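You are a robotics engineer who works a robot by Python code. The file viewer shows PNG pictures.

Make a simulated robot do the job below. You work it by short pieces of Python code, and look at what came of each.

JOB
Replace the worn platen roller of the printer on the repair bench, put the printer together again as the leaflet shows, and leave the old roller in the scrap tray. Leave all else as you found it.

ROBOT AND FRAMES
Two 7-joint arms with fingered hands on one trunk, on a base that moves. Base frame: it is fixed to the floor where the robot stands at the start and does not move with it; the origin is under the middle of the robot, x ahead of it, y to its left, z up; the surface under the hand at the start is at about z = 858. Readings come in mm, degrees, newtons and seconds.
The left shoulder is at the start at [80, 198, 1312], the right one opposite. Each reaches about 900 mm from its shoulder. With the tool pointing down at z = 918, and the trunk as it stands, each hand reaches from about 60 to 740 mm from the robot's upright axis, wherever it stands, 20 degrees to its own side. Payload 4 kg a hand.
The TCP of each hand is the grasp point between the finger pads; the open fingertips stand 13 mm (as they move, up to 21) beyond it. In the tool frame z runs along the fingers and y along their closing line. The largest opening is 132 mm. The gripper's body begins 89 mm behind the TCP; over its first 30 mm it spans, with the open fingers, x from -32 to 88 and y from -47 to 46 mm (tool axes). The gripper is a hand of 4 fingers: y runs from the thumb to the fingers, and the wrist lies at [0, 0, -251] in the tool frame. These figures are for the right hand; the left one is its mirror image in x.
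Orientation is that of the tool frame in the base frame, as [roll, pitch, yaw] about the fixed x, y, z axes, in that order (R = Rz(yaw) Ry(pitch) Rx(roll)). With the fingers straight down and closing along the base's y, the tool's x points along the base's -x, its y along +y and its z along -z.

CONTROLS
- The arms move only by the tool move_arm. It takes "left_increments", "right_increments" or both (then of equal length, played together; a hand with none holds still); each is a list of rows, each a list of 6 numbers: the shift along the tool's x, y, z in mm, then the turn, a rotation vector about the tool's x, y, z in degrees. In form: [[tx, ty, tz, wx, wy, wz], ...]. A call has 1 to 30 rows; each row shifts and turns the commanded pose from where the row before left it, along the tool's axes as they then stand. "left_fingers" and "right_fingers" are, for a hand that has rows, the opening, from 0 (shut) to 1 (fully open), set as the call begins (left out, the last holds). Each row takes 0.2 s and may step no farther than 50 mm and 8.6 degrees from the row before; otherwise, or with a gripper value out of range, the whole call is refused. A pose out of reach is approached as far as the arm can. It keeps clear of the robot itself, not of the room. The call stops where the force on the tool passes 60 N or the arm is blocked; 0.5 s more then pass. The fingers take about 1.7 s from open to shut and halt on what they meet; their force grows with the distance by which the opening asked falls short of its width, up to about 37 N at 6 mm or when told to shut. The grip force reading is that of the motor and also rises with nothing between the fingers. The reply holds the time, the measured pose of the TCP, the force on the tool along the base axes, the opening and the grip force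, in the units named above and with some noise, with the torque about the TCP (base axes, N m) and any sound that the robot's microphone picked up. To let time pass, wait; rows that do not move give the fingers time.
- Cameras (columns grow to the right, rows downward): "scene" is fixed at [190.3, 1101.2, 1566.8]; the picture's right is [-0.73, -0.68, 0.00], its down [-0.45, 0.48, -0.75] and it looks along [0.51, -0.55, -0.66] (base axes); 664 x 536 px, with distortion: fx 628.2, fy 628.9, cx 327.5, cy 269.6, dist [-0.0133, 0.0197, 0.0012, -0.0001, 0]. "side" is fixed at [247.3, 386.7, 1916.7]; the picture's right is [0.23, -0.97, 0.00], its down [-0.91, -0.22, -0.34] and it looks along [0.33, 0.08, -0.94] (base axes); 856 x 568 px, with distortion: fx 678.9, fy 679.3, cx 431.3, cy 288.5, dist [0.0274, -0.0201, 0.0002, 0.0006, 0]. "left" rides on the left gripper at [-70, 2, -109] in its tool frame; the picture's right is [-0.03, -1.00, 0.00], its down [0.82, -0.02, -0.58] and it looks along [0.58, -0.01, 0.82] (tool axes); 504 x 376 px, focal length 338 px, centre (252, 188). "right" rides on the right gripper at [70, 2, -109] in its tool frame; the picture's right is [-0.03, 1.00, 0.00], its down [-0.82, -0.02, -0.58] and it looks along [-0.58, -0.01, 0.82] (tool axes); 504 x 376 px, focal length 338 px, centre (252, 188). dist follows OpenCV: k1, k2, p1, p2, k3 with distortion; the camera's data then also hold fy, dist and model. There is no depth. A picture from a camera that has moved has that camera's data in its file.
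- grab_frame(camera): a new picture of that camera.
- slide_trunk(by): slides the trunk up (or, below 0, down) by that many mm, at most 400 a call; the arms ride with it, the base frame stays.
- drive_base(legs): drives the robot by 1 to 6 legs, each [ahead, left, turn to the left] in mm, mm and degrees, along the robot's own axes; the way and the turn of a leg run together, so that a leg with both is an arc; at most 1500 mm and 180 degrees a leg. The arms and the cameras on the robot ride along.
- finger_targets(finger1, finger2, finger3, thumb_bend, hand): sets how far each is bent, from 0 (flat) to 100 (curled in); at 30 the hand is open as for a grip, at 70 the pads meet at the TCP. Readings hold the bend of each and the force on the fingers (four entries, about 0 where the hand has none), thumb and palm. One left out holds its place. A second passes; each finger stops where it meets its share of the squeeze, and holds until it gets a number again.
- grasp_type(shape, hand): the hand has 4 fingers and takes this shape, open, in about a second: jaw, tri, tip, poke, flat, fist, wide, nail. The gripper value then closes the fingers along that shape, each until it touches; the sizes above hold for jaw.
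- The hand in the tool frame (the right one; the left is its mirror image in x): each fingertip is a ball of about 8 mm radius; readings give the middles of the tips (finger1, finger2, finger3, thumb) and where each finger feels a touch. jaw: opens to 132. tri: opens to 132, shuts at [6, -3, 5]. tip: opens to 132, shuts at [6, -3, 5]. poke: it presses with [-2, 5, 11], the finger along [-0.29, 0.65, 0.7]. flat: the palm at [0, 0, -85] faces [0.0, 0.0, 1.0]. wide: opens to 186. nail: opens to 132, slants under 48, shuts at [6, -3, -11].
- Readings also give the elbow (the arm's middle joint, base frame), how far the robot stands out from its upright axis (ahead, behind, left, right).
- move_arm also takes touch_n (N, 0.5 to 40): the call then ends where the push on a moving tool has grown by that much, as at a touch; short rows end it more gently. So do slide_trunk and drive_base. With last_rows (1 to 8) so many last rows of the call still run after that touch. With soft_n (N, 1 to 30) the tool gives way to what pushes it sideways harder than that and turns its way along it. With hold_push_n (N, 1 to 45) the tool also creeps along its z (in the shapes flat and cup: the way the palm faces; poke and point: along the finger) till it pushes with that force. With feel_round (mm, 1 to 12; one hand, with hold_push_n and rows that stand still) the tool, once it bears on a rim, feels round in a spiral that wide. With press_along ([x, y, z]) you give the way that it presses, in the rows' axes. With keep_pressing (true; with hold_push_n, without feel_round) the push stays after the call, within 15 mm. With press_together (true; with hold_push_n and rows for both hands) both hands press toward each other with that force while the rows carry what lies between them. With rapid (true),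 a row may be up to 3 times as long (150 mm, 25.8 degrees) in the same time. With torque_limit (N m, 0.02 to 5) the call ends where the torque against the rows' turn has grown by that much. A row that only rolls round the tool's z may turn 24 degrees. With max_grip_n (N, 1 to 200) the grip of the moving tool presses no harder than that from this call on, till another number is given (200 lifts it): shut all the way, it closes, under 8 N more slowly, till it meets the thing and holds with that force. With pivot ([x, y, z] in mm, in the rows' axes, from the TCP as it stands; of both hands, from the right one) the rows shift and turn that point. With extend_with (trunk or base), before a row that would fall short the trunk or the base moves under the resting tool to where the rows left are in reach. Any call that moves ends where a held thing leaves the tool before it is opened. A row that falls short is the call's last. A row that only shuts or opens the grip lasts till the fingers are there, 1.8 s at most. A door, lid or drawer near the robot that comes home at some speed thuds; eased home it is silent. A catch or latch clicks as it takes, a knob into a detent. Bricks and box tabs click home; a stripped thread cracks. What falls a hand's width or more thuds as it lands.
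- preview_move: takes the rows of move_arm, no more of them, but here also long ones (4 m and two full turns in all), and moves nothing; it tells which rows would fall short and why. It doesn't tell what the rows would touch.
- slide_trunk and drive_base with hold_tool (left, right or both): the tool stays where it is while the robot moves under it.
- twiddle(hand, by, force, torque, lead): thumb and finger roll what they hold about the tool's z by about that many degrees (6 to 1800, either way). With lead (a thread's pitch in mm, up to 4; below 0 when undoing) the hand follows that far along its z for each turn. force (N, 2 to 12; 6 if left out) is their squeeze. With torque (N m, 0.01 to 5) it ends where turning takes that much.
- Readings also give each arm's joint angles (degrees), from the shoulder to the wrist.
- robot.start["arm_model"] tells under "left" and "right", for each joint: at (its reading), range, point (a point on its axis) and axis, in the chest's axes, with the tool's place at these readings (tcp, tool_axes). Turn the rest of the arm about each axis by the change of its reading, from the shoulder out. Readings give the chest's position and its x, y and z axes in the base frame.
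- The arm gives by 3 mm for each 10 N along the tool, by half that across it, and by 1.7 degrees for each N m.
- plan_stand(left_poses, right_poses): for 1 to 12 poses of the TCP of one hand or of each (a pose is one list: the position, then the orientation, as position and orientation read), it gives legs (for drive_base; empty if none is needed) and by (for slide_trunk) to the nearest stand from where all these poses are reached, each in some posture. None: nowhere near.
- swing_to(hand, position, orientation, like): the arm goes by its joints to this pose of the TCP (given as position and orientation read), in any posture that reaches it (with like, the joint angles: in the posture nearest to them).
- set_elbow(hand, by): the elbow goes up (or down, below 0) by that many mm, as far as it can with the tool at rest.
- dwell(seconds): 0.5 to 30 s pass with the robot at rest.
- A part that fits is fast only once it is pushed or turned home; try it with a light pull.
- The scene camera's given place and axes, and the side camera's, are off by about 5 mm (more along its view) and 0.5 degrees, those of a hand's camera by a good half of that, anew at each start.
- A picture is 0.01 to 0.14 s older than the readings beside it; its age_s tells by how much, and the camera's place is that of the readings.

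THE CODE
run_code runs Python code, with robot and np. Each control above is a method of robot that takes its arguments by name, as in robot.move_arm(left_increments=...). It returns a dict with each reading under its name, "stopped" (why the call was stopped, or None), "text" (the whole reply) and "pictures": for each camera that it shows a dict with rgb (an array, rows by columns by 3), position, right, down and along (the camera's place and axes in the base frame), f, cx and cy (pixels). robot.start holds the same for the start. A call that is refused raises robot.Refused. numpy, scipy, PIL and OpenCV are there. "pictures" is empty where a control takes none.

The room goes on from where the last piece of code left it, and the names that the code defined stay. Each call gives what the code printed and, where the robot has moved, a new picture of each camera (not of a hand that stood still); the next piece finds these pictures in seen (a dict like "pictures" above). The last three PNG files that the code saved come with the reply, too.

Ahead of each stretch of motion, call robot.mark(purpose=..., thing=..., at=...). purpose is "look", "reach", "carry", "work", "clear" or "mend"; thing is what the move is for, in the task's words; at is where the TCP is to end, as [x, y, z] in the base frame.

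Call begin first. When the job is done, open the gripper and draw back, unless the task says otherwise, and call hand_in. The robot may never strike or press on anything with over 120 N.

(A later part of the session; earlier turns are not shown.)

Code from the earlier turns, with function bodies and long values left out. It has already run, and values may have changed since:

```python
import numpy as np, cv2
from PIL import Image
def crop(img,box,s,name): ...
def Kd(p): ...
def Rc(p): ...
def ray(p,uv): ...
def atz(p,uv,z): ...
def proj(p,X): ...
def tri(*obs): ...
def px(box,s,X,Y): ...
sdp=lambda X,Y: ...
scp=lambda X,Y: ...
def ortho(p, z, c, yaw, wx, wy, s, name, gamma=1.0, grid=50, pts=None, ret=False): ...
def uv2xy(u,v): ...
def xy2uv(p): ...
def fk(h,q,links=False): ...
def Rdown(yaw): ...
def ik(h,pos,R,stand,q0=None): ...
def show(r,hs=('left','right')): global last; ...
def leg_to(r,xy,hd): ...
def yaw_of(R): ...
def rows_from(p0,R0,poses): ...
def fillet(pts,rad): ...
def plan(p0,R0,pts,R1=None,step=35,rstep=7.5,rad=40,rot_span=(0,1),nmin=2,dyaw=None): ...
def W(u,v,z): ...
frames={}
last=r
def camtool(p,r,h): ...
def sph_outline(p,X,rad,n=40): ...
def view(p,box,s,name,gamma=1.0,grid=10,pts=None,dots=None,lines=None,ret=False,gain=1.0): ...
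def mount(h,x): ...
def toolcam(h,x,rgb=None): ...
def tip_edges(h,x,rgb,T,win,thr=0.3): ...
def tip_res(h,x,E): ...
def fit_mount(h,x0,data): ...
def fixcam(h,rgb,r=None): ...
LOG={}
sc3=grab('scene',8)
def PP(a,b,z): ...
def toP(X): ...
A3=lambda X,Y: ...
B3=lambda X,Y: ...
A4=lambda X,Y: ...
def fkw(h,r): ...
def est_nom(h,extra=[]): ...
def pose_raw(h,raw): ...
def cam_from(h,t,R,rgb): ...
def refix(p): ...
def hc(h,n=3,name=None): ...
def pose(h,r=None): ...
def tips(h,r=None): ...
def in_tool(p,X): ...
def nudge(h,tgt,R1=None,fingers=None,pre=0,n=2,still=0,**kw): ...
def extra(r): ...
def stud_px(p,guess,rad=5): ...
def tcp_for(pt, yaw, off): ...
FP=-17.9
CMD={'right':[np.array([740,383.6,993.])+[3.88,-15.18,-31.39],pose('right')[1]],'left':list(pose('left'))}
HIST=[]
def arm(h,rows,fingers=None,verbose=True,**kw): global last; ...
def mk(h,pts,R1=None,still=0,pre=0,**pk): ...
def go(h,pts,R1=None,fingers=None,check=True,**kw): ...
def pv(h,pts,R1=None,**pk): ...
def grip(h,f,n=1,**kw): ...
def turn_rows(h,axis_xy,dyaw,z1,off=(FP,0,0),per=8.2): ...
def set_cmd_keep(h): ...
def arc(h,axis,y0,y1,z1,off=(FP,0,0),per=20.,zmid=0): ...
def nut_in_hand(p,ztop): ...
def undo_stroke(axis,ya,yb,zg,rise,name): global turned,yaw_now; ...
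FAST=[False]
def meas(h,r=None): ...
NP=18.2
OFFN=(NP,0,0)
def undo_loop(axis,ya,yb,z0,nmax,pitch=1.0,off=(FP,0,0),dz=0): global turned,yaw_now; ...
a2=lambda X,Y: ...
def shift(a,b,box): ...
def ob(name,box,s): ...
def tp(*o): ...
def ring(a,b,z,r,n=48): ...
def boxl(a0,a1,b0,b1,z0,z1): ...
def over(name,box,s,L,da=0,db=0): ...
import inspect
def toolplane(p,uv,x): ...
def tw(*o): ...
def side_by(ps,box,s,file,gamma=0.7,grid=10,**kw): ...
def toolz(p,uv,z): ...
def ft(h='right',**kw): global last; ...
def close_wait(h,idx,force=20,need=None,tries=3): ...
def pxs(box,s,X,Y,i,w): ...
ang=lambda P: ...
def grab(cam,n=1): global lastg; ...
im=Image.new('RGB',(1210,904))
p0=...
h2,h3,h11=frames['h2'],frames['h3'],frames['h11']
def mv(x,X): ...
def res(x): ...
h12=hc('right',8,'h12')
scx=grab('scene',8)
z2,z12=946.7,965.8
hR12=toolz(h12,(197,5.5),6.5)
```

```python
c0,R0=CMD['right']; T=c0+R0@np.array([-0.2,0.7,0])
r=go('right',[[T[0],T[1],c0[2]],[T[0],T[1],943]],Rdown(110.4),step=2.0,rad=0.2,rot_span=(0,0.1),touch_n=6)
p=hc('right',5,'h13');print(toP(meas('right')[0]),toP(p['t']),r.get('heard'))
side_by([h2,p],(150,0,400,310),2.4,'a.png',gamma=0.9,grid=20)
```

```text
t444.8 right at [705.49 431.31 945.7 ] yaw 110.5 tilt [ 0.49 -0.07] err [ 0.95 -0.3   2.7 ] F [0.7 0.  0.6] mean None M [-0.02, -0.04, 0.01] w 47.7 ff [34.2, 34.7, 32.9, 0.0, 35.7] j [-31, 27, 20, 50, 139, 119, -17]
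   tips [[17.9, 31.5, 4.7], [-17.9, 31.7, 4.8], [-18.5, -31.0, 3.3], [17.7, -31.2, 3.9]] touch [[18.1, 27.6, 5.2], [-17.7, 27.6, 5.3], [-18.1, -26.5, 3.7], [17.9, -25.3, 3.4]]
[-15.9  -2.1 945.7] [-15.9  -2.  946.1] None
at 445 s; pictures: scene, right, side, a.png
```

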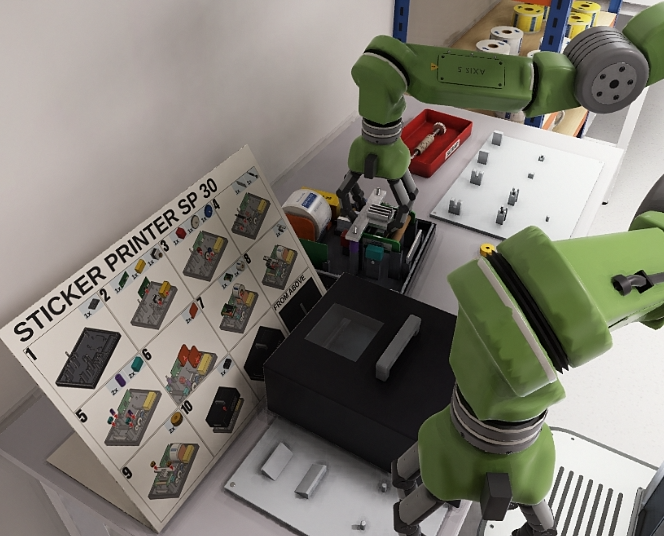

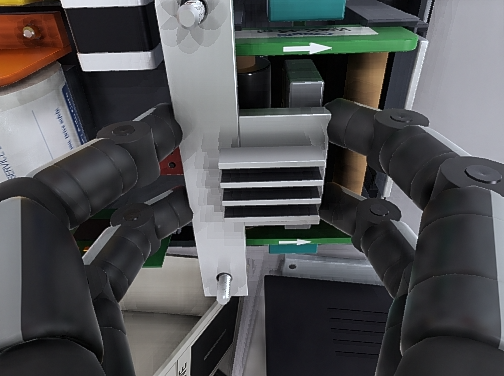

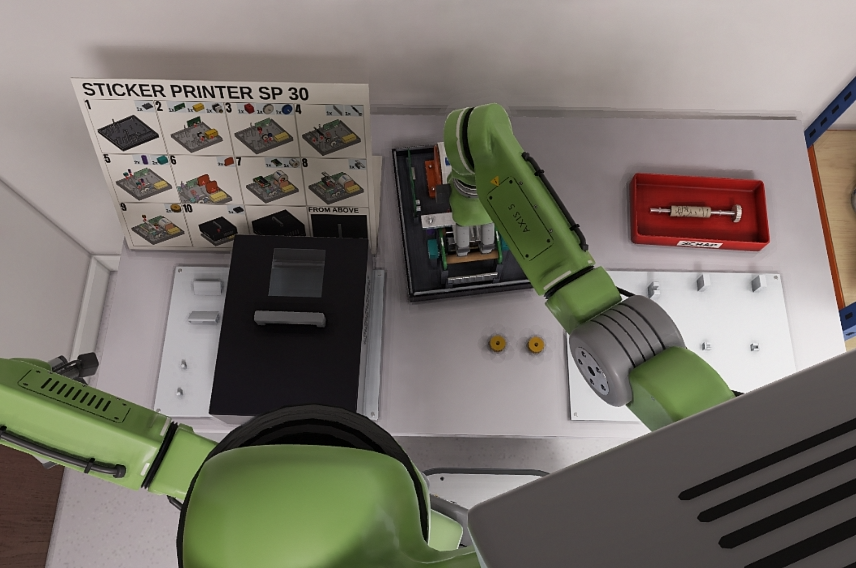

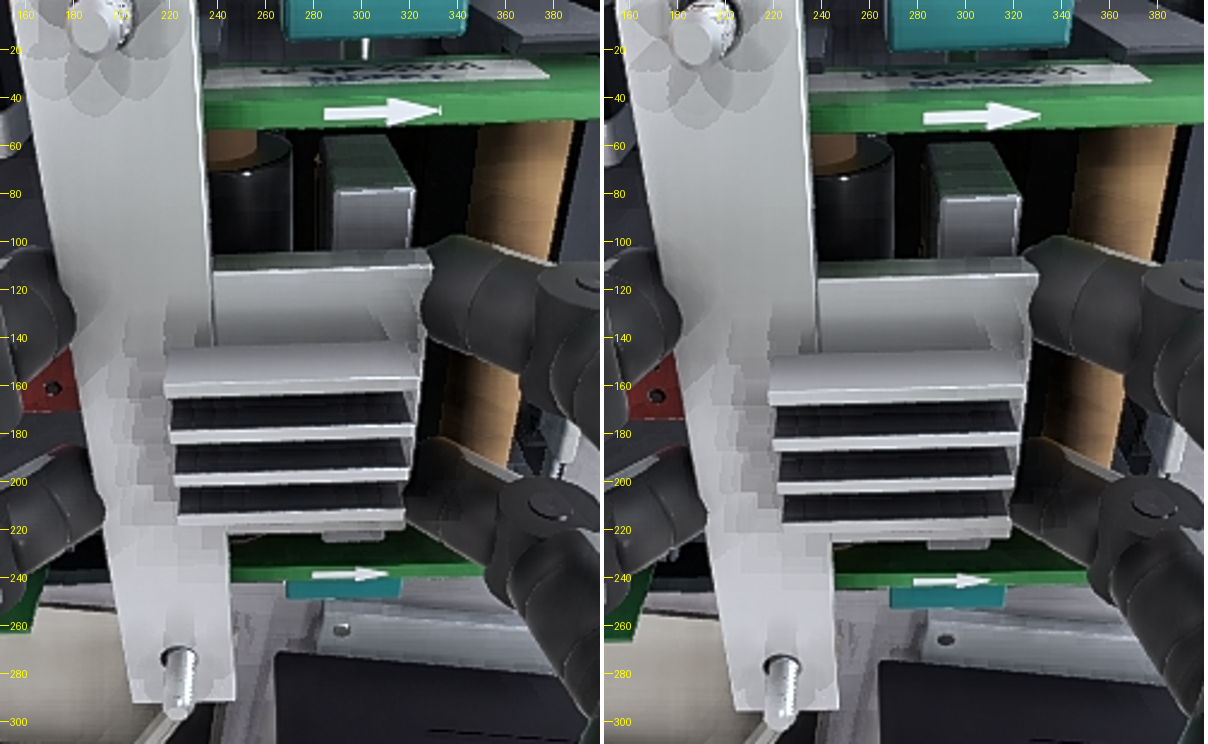

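```python
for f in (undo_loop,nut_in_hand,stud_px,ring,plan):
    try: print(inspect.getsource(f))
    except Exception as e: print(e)
print(OFFN,FAST,FP,NP)
print(LOG['nutR_park'][0],yaw_of(LOG['nutR_park'][1]),LOG['nutR_park'][2][0]); print(LOG['nutL_park'][0],yaw_of(LOG['nutL_park'][1]),LOG['nutL_park'][2][0])
ks=['n1','n2','n3','n4','n5','nutR_down','n6','n7','n8','n9','n10','n11','n12','nutL_down']
for k in ks:
    f=frames[k];print(k,f['t'].round(1),toP(f['t']),round(yaw_of(f['R']),1),f['rd']['clock'],f['rd']['right_width'],f['rd']['right_fingertips'],f['rd']['right_finger forces'],f['rd'].get('right_touch'))
im=Image.new('RGB',(1210,904))
for i,k in enumerate(['n1','n4','nutR_down','nutL_down']):
    im.paste(view(frames[k],(0,0,504,376),1.2,'',gamma=0.8,grid=50,ret=True),((i%2)*605,(i//2)*452))
im.save('a.png')
im=Image.new('RGB',(1210,904))
for i,k in enumerate(['n6','n8','n10','n12']):
    im.paste(view(frames[k],(0,0,504,376),1.2,'',gamma=0.8,grid=50,ret=True),((i%2)*605,(i//2)*452))
im.save('b.png')
```

```text
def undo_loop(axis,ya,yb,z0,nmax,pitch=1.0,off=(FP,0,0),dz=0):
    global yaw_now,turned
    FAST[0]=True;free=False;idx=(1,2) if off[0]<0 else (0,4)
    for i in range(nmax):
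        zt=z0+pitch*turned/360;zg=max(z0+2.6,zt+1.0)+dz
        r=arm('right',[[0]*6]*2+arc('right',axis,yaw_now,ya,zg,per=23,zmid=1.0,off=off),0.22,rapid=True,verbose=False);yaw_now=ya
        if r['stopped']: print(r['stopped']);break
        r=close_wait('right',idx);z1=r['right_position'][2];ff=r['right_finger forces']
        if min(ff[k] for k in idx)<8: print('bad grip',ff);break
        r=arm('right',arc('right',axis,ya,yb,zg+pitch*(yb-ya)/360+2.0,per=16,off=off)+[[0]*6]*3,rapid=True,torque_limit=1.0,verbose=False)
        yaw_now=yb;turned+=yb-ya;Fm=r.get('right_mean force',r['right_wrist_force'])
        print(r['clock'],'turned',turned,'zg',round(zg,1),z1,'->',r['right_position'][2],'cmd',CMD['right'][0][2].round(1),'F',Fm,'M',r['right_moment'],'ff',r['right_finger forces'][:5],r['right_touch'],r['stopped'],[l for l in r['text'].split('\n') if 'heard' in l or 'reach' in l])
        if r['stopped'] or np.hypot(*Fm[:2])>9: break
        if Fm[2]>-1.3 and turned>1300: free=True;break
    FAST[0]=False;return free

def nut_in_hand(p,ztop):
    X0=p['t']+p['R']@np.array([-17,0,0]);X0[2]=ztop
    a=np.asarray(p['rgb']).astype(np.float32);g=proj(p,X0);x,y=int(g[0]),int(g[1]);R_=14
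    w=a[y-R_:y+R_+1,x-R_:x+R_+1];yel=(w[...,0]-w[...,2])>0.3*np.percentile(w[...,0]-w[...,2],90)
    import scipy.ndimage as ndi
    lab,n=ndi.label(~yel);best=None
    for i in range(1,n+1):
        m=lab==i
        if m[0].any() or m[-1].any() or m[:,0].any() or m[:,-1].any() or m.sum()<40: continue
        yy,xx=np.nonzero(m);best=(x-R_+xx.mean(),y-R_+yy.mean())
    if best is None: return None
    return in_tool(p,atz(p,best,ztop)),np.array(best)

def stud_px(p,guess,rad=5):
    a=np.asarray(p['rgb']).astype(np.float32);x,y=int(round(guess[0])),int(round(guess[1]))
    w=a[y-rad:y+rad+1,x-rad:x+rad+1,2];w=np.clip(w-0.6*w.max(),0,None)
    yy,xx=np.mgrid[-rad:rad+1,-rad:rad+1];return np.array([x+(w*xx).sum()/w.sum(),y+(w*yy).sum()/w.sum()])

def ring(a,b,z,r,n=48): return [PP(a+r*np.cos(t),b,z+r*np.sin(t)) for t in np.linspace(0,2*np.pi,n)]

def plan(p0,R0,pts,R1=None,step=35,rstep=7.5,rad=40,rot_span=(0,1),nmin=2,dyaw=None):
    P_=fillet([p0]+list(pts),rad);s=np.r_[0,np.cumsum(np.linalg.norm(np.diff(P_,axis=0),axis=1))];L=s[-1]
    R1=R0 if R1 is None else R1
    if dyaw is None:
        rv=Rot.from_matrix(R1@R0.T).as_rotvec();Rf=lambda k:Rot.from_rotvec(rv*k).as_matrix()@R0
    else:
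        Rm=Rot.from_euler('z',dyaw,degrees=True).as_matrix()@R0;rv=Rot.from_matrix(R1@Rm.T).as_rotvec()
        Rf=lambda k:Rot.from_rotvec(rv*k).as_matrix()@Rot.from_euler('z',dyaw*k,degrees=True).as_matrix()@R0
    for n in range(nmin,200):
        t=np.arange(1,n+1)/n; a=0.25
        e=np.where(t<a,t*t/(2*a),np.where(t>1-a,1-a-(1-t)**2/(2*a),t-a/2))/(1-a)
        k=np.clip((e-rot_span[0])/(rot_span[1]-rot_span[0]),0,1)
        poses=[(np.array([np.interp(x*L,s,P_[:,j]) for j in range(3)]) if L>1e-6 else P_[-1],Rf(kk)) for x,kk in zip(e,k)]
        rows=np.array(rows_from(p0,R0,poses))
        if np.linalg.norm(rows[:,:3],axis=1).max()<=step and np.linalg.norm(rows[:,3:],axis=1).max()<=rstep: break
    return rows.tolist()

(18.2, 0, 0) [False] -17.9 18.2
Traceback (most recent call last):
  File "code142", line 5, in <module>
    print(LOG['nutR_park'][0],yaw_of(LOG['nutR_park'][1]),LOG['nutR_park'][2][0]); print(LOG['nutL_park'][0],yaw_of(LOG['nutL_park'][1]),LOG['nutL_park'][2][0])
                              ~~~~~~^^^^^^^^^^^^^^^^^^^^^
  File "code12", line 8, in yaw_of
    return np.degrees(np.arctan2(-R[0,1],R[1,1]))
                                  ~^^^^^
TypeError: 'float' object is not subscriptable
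at 445 s; pictures: none, as the robot has not moved
```

```python
print(LOG['nutR_park'],LOG['nutL_park'])
ks=['r9','r10','r11','n1','n2','n3','n4','n5','nutR_down','n6','n7','n8','n9','n10','n11','n12','nutL_down']
for k in ks:
    f=frames[k];print(k,f['t'].round(1),toP(f['t']),round(yaw_of(f['R']),1),f['rd']['clock'],f['rd']['right_width'],f['rd']['right_fingertips'],f['rd']['right_finger forces'],f['rd'].get('right_touch'))
im=Image.new('RGB',(1210,904))
for i,k in enumerate(['n1','n4','nutR_down','nutL_down']):
    im.paste(view(frames[k],(0,0,504,376),1.2,'',gamma=0.8,grid=50,ret=True),((i%2)*605,(i//2)*452))
im.save('a.png')
im=Image.new('RGB',(1210,904))
for i,k in enumerate(['n6','n8','n10','n12']):
    im.paste(view(frames[k],(0,0,504,376),1.2,'',gamma=0.8,grid=50,ret=True),((i%2)*605,(i//2)*452))
im.save('b.png')
```

```text
(array([574.96, 274.95, 864.75]), 130.3) (array([535.2 , 360.22, 865.83]), 140.2)
r9 [743.8 369.3 962.4] [ -1.6 -73.6 962.4] 110.5 52.9 33.4 [[18.1, 24.6, 5.4], [-18.0, 23.8, 4.8], [-17.8, -24.0, 4.8], [19.5, -24.2, 4.6]] [0.0, 0.0, 0.0, 0.0, 0.0, 0.0] None
r10 [745.4 370.2 959.9] [  0.2 -73.3 959.9] 110.6 58.7 8.8 [[17.4, 5.5, 2.6], [-17.9, 16.3, 4.1], [-18.1, -15.5, 4.2], [19.3, -4.3, 3.1]] [0.0, 31.6, 32.4, 0.0, 0.0, 0.0] [None, [-17.4, 12.4, 4.3], [-17.2, -11.6, 4.3], None]
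r11 [744.7 398.6 960.1] [  9.5 -46.4 960.1] -109.6 66.9 8.7 [[17.4, 5.5, 2.6], [-17.9, 16.3, 4.1], [-18.1, -15.5, 4.2], [19.3, -4.3, 3.1]] [0.0, 33.1, 32.3, 0.0, 0.1, 0.0] [None, [-17.3, 12.2, 4.2], [-16.2, -11.0, 4.1], None]
n1 [746.5 400.9 963.4] [ 12.  -44.9 963.4] -115.0 87.7 7.5 [[17.8, 4.2, 4.1], [-17.8, 16.7, 3.6], [-18.1, -16.3, 4.7], [19.2, -4.1, 3.9]] [0.0, 17.2, 18.2, 0.0, 0.0, 0.0] [None, [-18.0, 11.9, 3.6], [-17.7, -11.8, 4.5], None]
n2 [747.4 402.2 965.5] [ 13.3 -44.  965.5] -114.8 144.4 7.4 [[17.8, 5.3, 3.9], [-18.0, 16.3, 4.2], [-18.0, -16.6, 4.2], [17.6, -4.5, 4.2]] [0.1, 16.5, 17.4, 0.0, 0.0, 0.1] [None, [-17.5, 12.6, 4.7], [-18.9, -11.8, 3.5], None]
n3 [746.9 400.3 965.4] [ 12.2 -45.6 965.4] -114.6 159.3 3.6 [[18.0, 7.4, 3.8], [-17.9, 16.5, 6.1], [-18.0, -17.1, 5.6], [18.0, -2.1, 3.8]] [0.0, 18.0, 18.6, 0.0, 0.1, 0.1] [None, [-17.5, 12.7, 4.9], [-17.0, -12.4, 4.6], None]
n4 [746.8 400.1 989.3] [ 11.9 -45.8 989.3] -114.8 160.9 3.6 [[18.0, 7.4, 3.8], [-17.9, 16.5, 6.1], [-18.0, -17.1, 5.6], [18.0, -2.1, 3.8]] [0.0, 17.6, 17.2, 0.1, 0.0, 0.0] [None, [-16.9, 11.8, 4.7], [-17.5, -12.7, 5.1], None]
n5 [574.9 274.7 865.1] [-192.9 -103.4  865.1] 130.2 168.9 3.7 [[18.0, 7.4, 3.8], [-17.9, 16.5, 6.1], [-18.0, -17.1, 5.6], [18.0, -2.1, 3.8]] [0.1, 18.0, 17.6, 0.0, 0.0, 0.1] [None, [-16.7, 11.9, 4.9], [-16.4, -11.4, 4.5], None]
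nutR_down [575.3 273.1 866.8] [-193.1 -105.   866.8] 130.3 170.2 30.9 [[18.4, 22.8, 4.8], [-17.9, 24.2, 5.0], [-18.1, -24.0, 4.5], [17.9, -24.0, 4.5]] [0.1, 0.0, 0.1, 0.0, 0.1, 0.1] None
n6 [717.2 483.9 985.8] [ 13.4  43.1 985.8] -25.2 176.3 30.9 [[18.4, 22.8, 4.8], [-17.9, 24.2, 5.0], [-18.1, -24.0, 4.5], [17.9, -24.0, 4.5]] [0.0, 0.0, 0.0, 0.1, 0.0, 0.1] None
n7 [716.8 484.6 964.2] [ 13.4  43.9 964.2] -25.2 177.3 28.6 [[18.3, 21.5, 5.1], [-17.8, 22.1, 5.3], [-17.7, -21.9, 4.2], [18.7, -22.5, 4.3]] [0.1, 0.0, 0.0, 0.0, 0.0, 0.0] None
n8 [678.6 482.9 965.5] [-23.1  55.6 965.5] -149.9 183.3 13.7 [[17.2, 16.9, 4.3], [-17.4, 4.8, 4.6], [-17.7, -5.5, 3.6], [18.2, -16.2, 4.1]] [26.2, 0.0, 0.1, 0.1, 26.8, 0.0] [[19.9, 12.4, 3.4], None, None, [19.1, -11.4, 3.9]]
n9 [682.1 483.  965.4] [-19.8  54.5 965.4] -149.5 205.9 12.7 [[18.1, 16.7, 5.0], [-19.0, 6.2, 4.3], [-17.9, -4.8, 4.2], [18.0, -16.7, 5.1]] [19.3, 0.0, 0.0, 0.1, 19.3, 0.0] [[18.5, 11.7, 4.3], None, None, [17.9, -11.6, 4.8]]
n10 [682.8 482.9 964.4] [-19.2  54.1 964.4] -149.4 238.3 12.4 [[18.3, 18.4, 5.3], [-17.6, 5.4, 3.7], [-17.7, -4.4, 5.4], [18.5, -16.8, 5.2]] [16.6, 0.1, 0.0, 0.1, 18.0, 0.0] [[20.0, 12.5, 5.5], None, None, [17.7, -12.1, 4.9]]
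n11 [683.6 483.9 992.1] [-18.   54.8 992.1] -149.8 251.0 12.0 [[17.3, 16.9, 4.6], [-18.0, 6.3, 4.6], [-18.2, -5.2, 5.5], [17.8, -18.5, 5.3]] [7.8, 0.0, 0.0, 0.1, 7.6, 0.0] [[20.1, 11.7, 5.0], None, None, [20.5, -11.6, 4.9]]
n12 [535.5 360.6 866.1] [-199.8   -9.1  866.1] 140.2 257.3 11.5 [[17.3, 16.9, 4.6], [-18.0, 6.3, 4.6], [-18.1, -3.1, 5.3], [18.5, -17.0, 3.8]] [11.0, 0.0, 0.1, 0.1, 10.7, 0.0] [[19.7, 11.9, 4.6], None, None, [20.7, -12.1, 5.7]]
nutL_down [535.4 359.7 868.1] [-200.2   -9.9  868.1] 140.1 258.8 33.2 [[18.5, 24.3, 4.6], [-18.9, 24.7, 4.9], [-18.7, -23.9, 5.9], [18.3, -24.5, 4.8]] [0.0, 0.1, 0.1, 0.1, 0.0, 0.0] None
at 445 s; pictures: a.png, b.png
```

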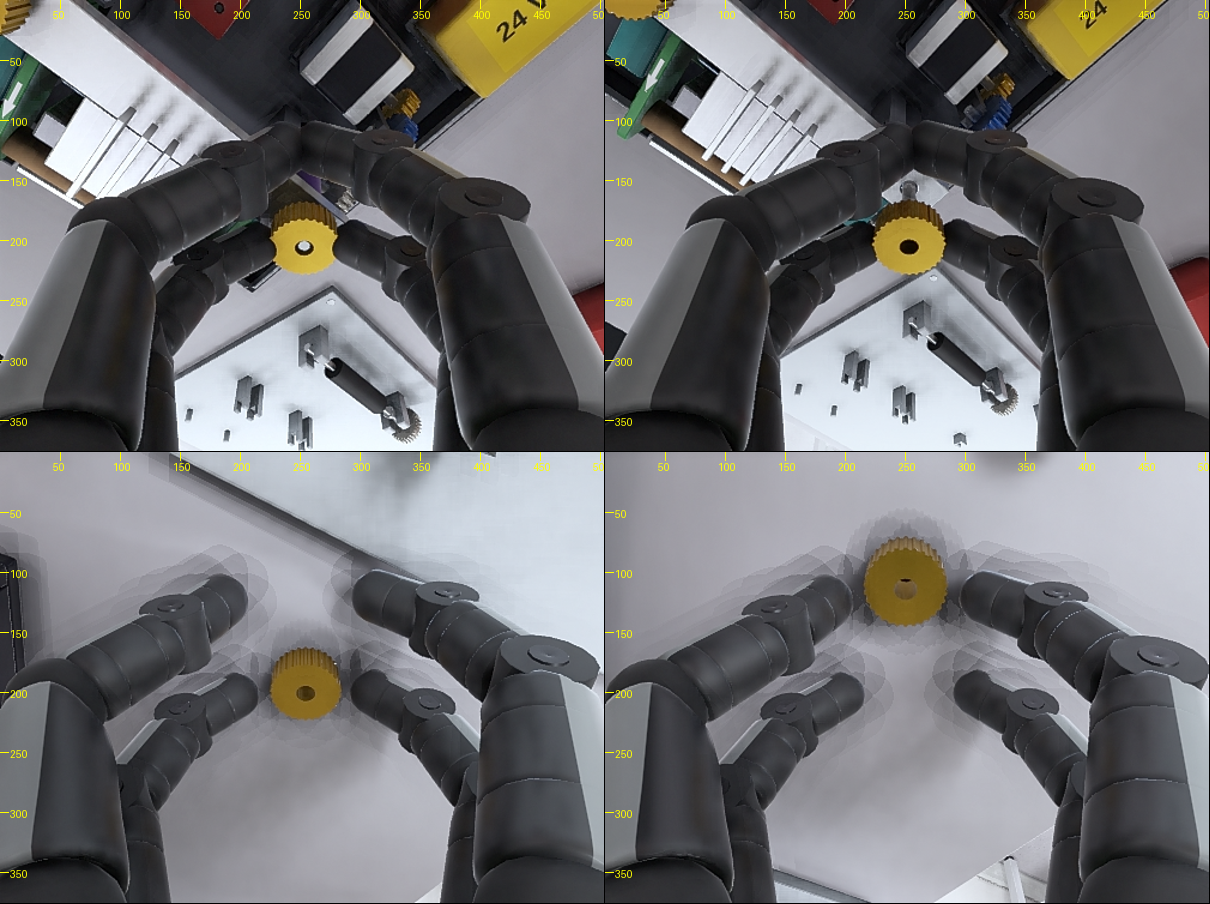

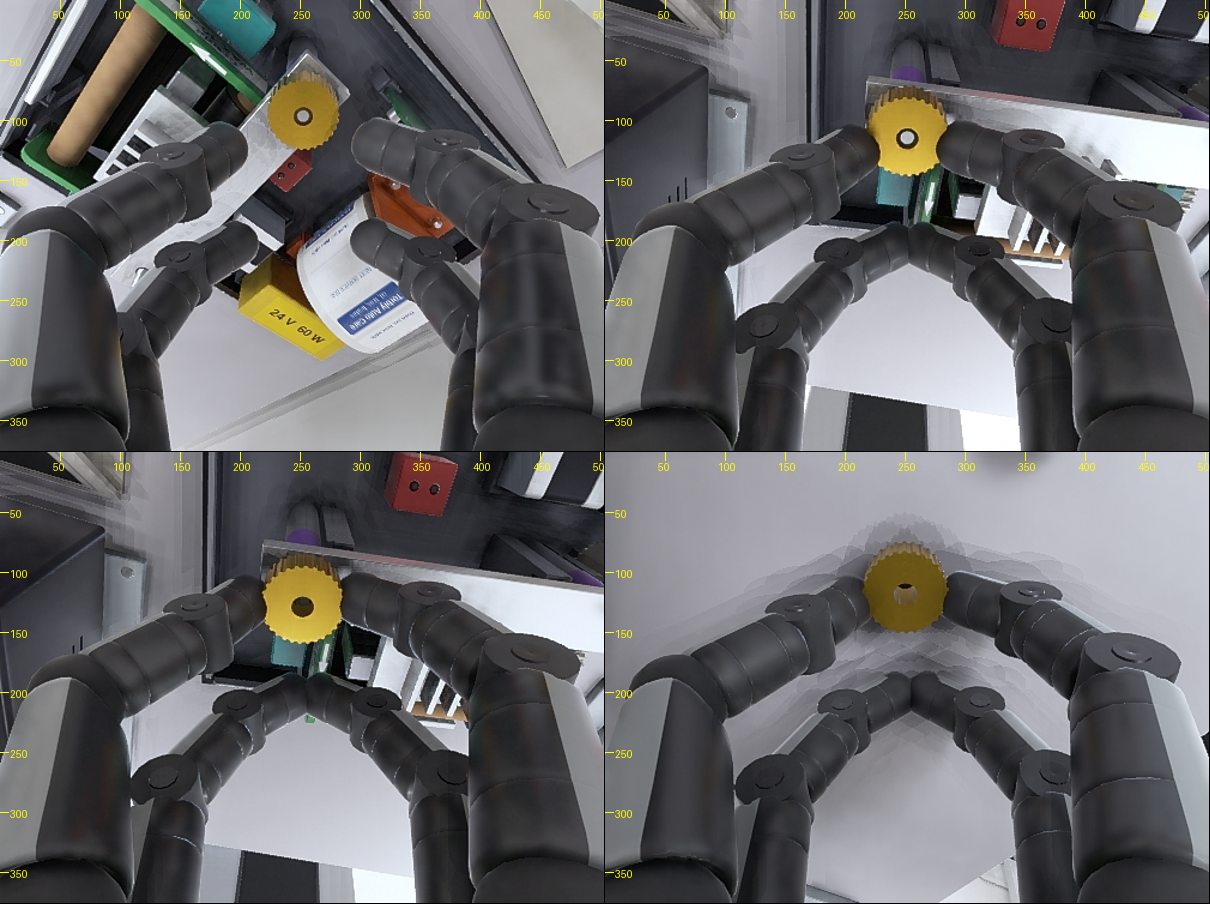

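```python
f=frames['nutR_down'];print(nut_in_hand(f,865.3))
nR_park=f['t']+f['R']@nut_in_hand(f,865.3)[0];print(nR_park)
p0=CMD['right'][0].copy()
robot.mark(purpose='clear',thing='print head',at=[float(p0[0]),float(p0[1]),985.])
r=arm('right',[[0]*6,[0,0,-1.5,0,0,0],[0]*6],0.485)
hc('right',4,'h14')
r=go('right',[[p0[0],p0[1],980]],step=16)
hc('right',6,'h15')
T=tcp_for([nR_park[0],nR_park[1],866.3],130.3,(FP,0,0))
robot.mark(purpose='reach',thing='right thumb nut',at=[float(x) for x in T])
r=go('right',[[p0[0]-25,p0[1]-25,988],[T[0]+8,T[1]+10,945],[T[0],T[1],905],[T[0],T[1],884]],Rdown(130.3),fingers=0.24,step=30,rad=30,rot_span=(0.1,0.85))
p=hc('right',4,'m1');print(nut_in_hand(p,865.3))
sd9=grab('side',6);sc9=grab('scene',6)
side_by([sc3,sc9],(335,180,425,285),6,'a.png',gamma=0.7)
view(p,(190,120,320,240),7,'b.png',gamma=0.9)
```

```text
None
Traceback (most recent call last):
  File "code144", line 2, in <module>
    nR_park=f['t']+f['R']@nut_in_hand(f,865.3)[0];print(nR_park)
                          ~~~~~~~~~~~~~~~~~~~~^^^
TypeError: 'NoneType' object is not subscriptable
at 445 s; pictures: none, as the robot has not moved
```

```python
view(frames['nutR_down'],(218,158,292,230),8,'a.png',gamma=0.8)
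view(frames['nutL_down'],(210,65,292,152),8,'b.png',gamma=0.8)
```

```text
at 445 s; pictures: a.png, b.png
```

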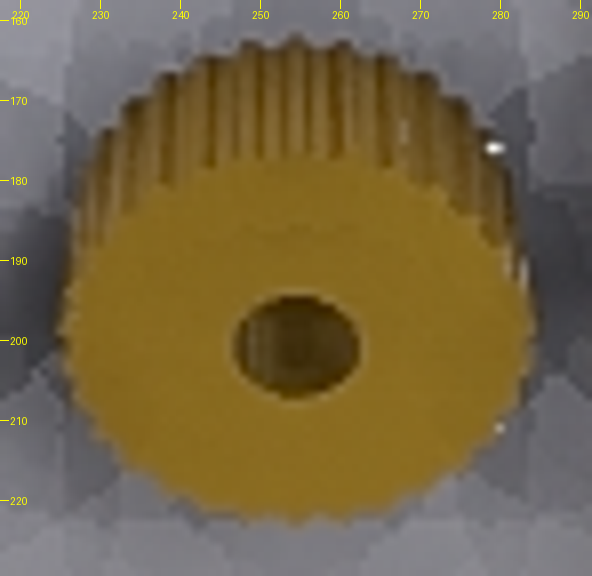

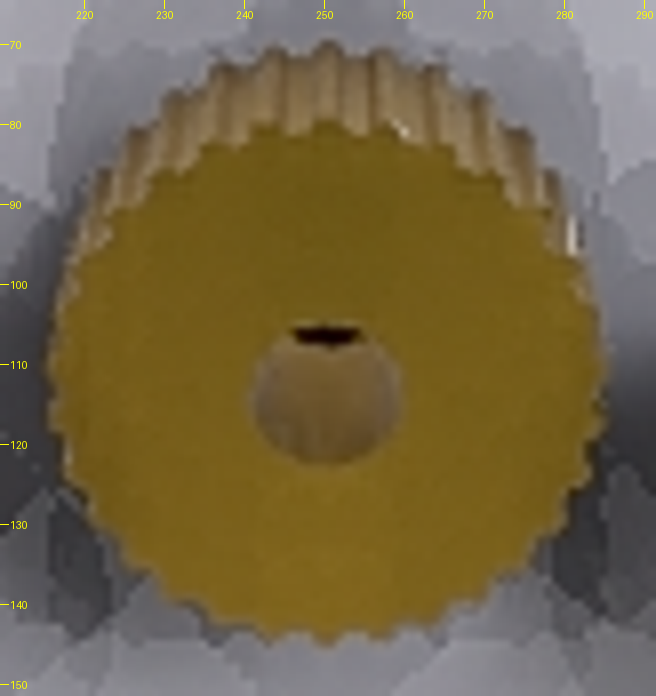

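```python
f=frames['nutR_down'];nR_park=atz(f,(254.6,200.7),865.3);print(nR_park,in_tool(f,nR_park),np.linalg.norm(atz(f,(225,199),865.3)-atz(f,(284.3,198),865.3)))
f=frames['nutL_down'];nL_park=atz(f,(250.3,114),865.3);print(nL_park,in_tool(f,nL_park),np.linalg.norm(atz(f,(215.7,114),865.3)-atz(f,(285.2,112),865.3)))
p0=CMD['right'][0].copy()
robot.mark(purpose='clear',thing='print head',at=[float(p0[0]),float(p0[1]),985.])
r=arm('right',[[0]*6,[0,0,-1.5,0,0,0],[0]*6],0.485)
hc('right',4,'h14')
r=go('right',[[p0[0],p0[1],980]],step=16)
hc('right',6,'h15')
T=tcp_for([nR_park[0],nR_park[1],866.3],130.3,(FP,0,0))
robot.mark(purpose='reach',thing='right thumb nut',at=[float(x) for x in T])
r=go('right',[[p0[0]-25,p0[1]-25,988],[T[0]+8,T[1]+10,945],[T[0],T[1],905],[T[0],T[1],882]],Rdown(130.3),fingers=0.25,step=30,rad=30,rot_span=(0.1,0.85))
p=hc('right',4,'m1')
sd9=grab('side',6);sc9=grab('scene',6)
side_by([sc3,sc9],(335,180,425,285),6,'a.png',gamma=0.7)
view(p,(210,135,300,215),9,'b.png',gamma=0.8)
```

```text
[565.29 284.01 865.3 ] [-14.73   0.58   1.52] 24.33759398635846
[552.78 345.05 865.3 ] [22.72  0.11  2.81] 24.395419027671743
t446.8 right at [704.98 430.95 946.21] yaw 110.4 tilt [ 0.41 -0.1 ] err [ 0.21 -0.58  1.03] F [-0.1  0.  -0.1] mean None M [0.0, 0.01, 0.02] w 65.1 ff [0.0, 0.1, 0.1, 0.0, 0.0] j [-31, 27, 21, 50, 139, 120, -17]
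t447.8 right at [704.87 431.02 980.14] yaw 110.4 tilt [0.47 0.05] err [ 0.09 -0.51  0.14] F [-0.1 -0.8 -0.5] mean None M [-0.01, 0.01, -0.01] w 64.2 ff [0.0, 0.0, 0.0, 0.0, 0.0] j [-31, 25, 26, 51, 134, 127, -22]
t450.6 right at [575.78 269.8  882.07] yaw 130.2 tilt [ 0.08 -0.1 ] err [-1.09 -0.56  0.07] F [0.  0.3 0.1] mean None M [0.0, -0.01, 0.02] w 33.0 ff [0.1, 0.1, 0.0, 0.0, 0.2] j [-26, -20, 36, 83, 138, 122, -44]
at 451 s; pictures: scene, right, side, a.png, b.png
```

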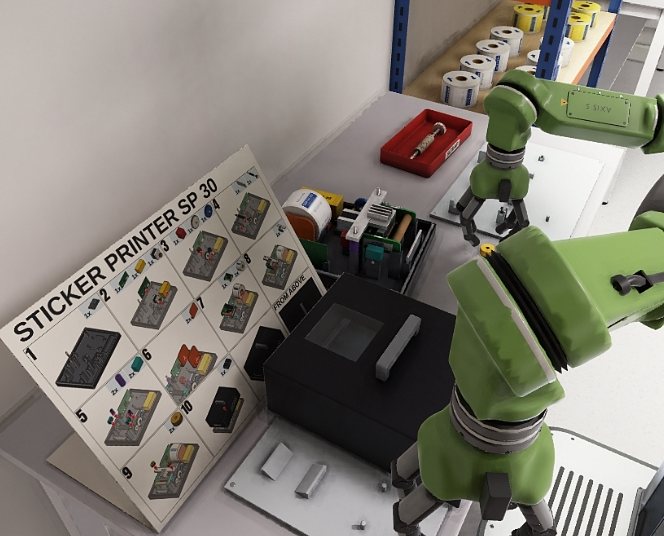

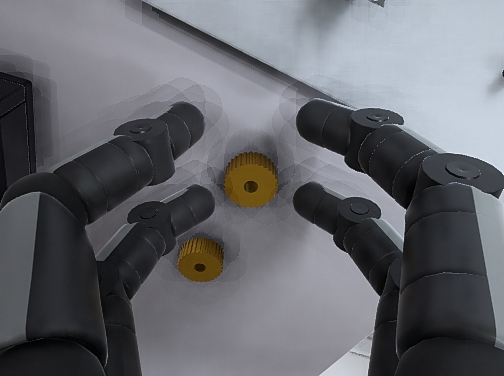

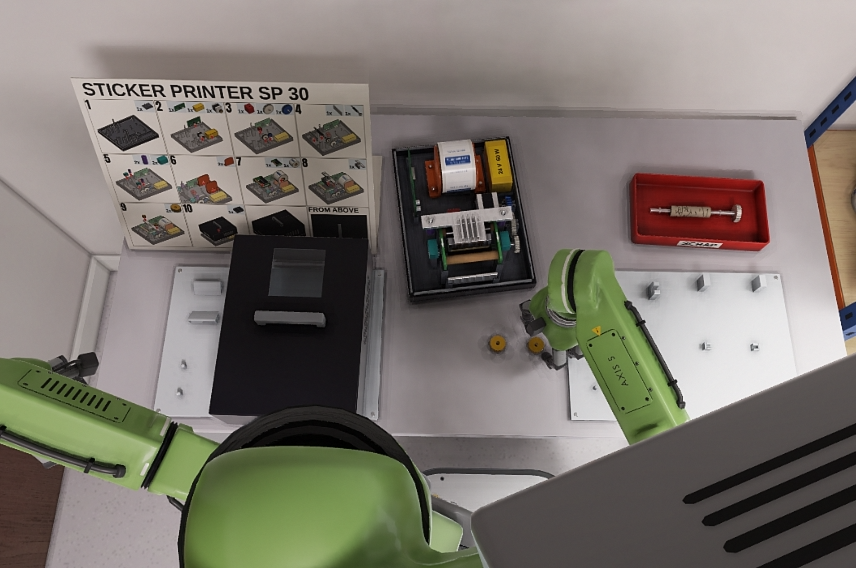

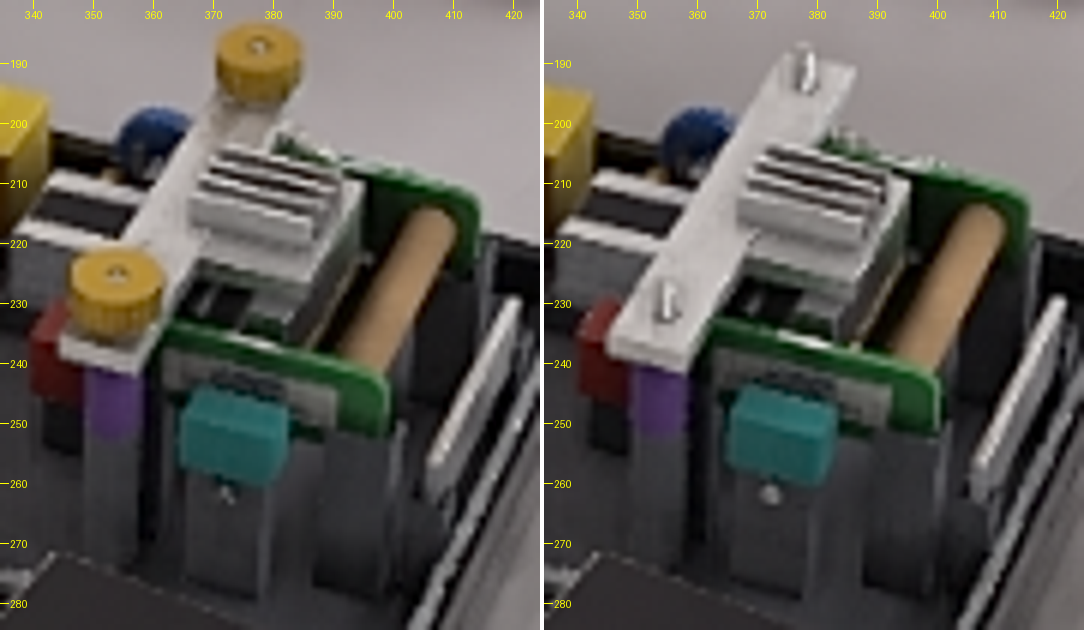

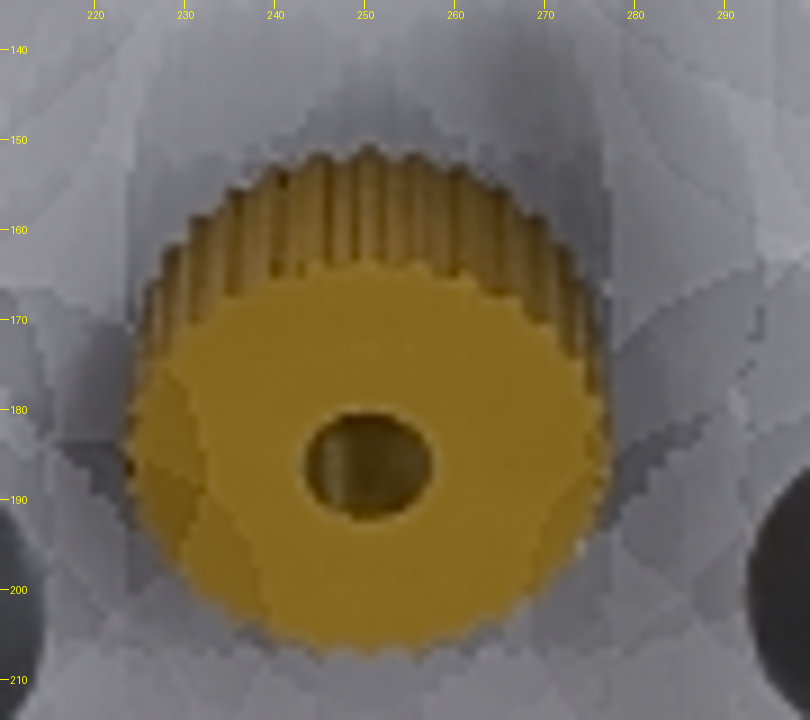

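```python
m1=frames['m1'];d=toolz(m1,(250.4,186.3),882.0-865.3);print(d,np.linalg.norm(toolz(m1,(223.4,186),16.7)-toolz(m1,(277.3,185),16.7)))
c0,R0=CMD['right'];T=c0+R0@np.array([d[0]-FP,d[1],0]);T[:2]+=0.5*(meas('right')[0]-c0)[:2];T[2]=865.3
r=go('right',[[T[0],T[1],873],T],step=7,rad=3)
p=hc('right',3,'m2')
r=close_wait('right',(1,2),force=20)
print(r['right_finger forces'],r['right_width'],r['right_touch'],r['right_wrist_force'],meas('right')[0])
p=hc('right',4,'m3')
side_by([frames['m2'],p],(205,155,305,240),6,'a.png',gamma=0.8)
```

```text
[-18.08  -1.33  16.7 ] 24.48047092909844
t451.9 right at [577.15 271.78 866.14] yaw 130.1 tilt [ 0.   -0.06] err [0.06 0.78 0.84] F [-1.5  2.5  0.3] mean None M [0.01, 0.03, -0.09] w 33.2 ff [2.5, 0.0, 0.1, 0.0, 0.0] j [-26, -19, 34, 82, 140, 118, -41]
   tips [[18.2, 23.8, 5.0], [-17.6, 25.3, 5.2], [-17.5, -24.3, 5.5], [17.8, -25.1, 4.8]] touch [[22.4, 28.3, 9.0], None, None, None]
[0.1, 17.4, 17.4, 0.0, 0.0, 0.0] 4.9 [None, [-20.3, 12.4, 4.3], [-19.4, -12.1, 5.0], None] [-0.2, -0.2, -0.3] [577.11 271.36 866.04]
at 457 s; pictures: scene, right, side, a.png
```

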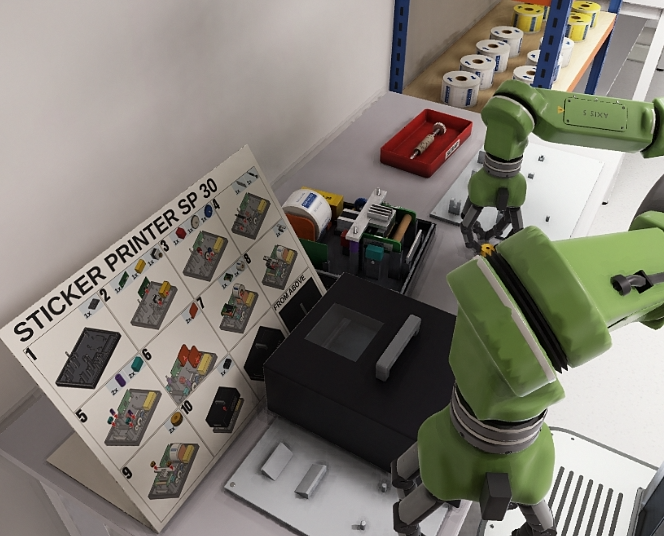

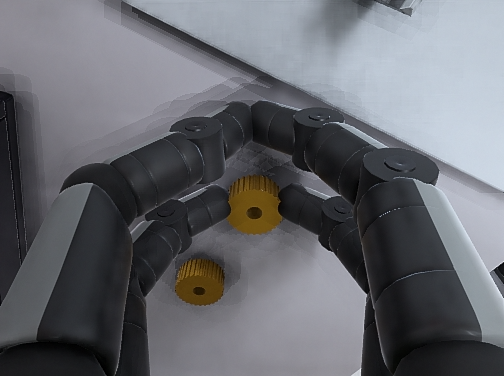

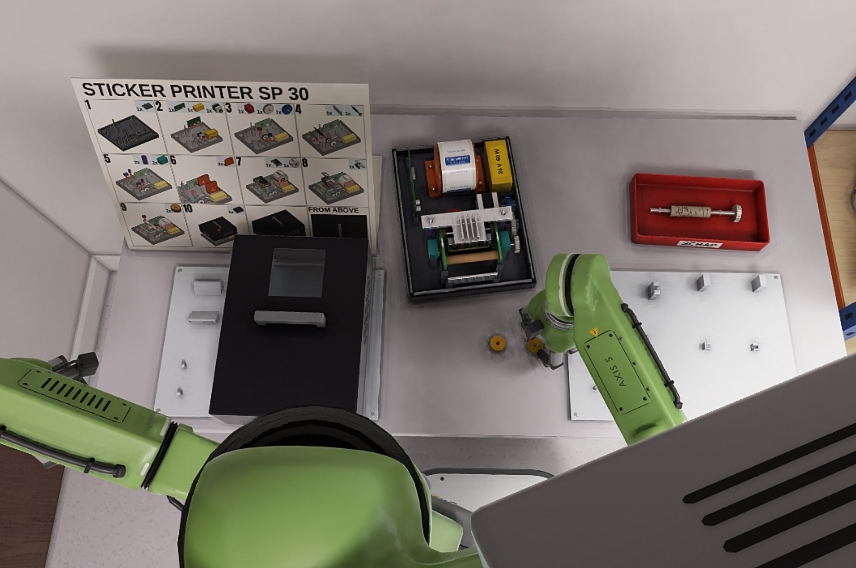

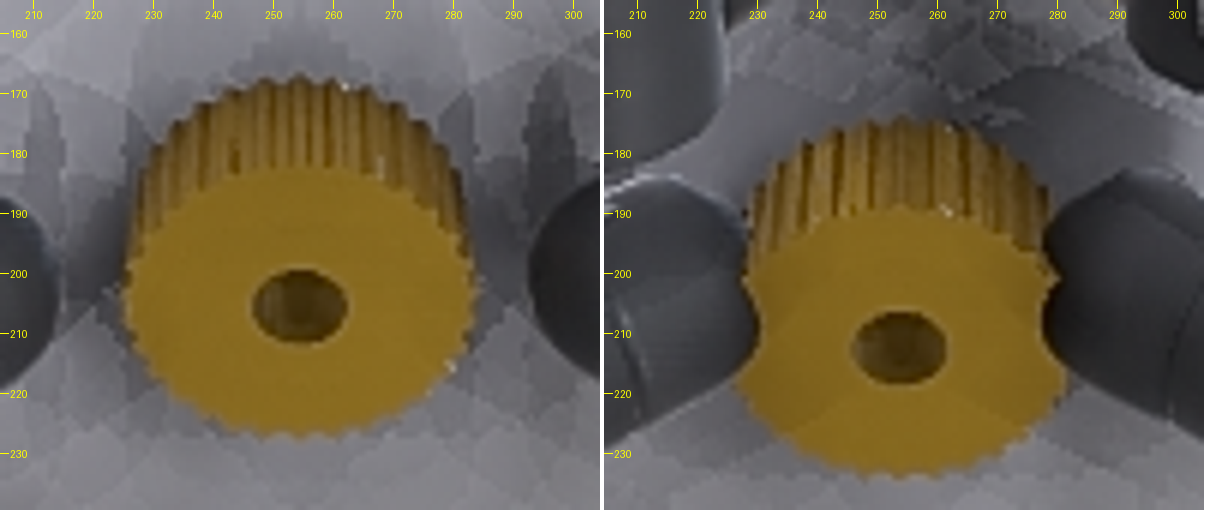

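```python
print(last['clock'],last['right_fingertips'],[x[1] for x in HIST[-5:]])
p=hc('right',4,'m4')
side_by([frames['m3'],p],(205,155,305,240),6,'a.png',gamma=0.8)
print(toolz(frames['m2'],(254.4,205.5),0.8),toolz(p,(253.6,212.4),0.8))
```

```text
457.0 [[17.9, 5.3, 4.7], [-18.0, 17.7, 3.9], [-18.5, -16.4, 5.1], [17.6, -5.7, 4.4]] [446.8, 447.8, 450.6, 451.9, 457.0]
[-16.67   0.44   0.8 ] [-20.35   0.     0.8 ]
at 457 s; pictures: a.png
```

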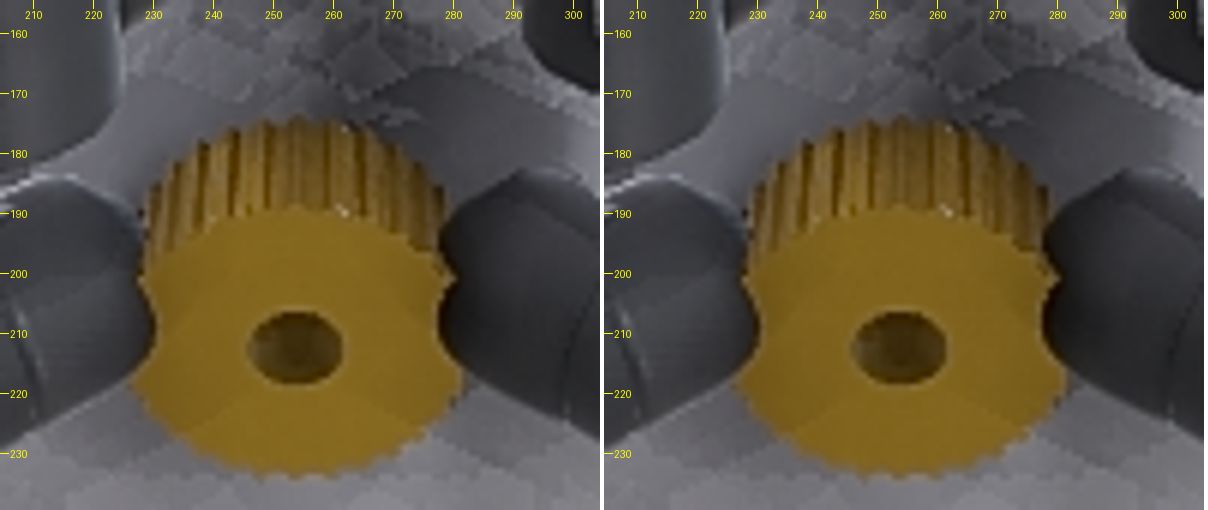

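```python
SR=np.array([739.1,384.1]);offR=(-20.35,0,0)
T=tcp_for([SR[0],SR[1],996],245,offR)
robot.mark(purpose='carry',thing='right thumb nut',at=[float(T[0]),float(T[1]),965.])
p0=CMD['right'][0]
r=go('right',[[p0[0],p0[1],950],[T[0]-50,T[1]-35,1008],[T[0],T[1],1008],T],Rdown(245),dyaw=245-130.2,step=22,rad=30,rot_span=(0.12,0.9))
p=hc('right',6,'m5')
view(p,(195,120,315,245),8,'a.png',gamma=0.8)
```

```text
t462.8 right at [747.65 402.61 996.1 ] yaw -115.2 tilt [ 0.23 -0.06] err [-0.05  0.06  0.1 ] F [-0.3  0.6 -0.6] mean None M [0.04, 0.01, -0.02] w 4.8 ff [0.1, 17.3, 17.4, 0.0, 0.0] j [-26, 24, 41, 32, 139, 120, -158]
   tips [[17.9, 5.3, 4.7], [-18.0, 17.7, 3.9], [-18.5, -16.4, 5.1], [17.6, -5.7, 4.4]] touch [None, [-19.8, 12.1, 3.7], [-20.3, -11.9, 4.5], None]
at 463 s; pictures: scene, right, side, a.png
```

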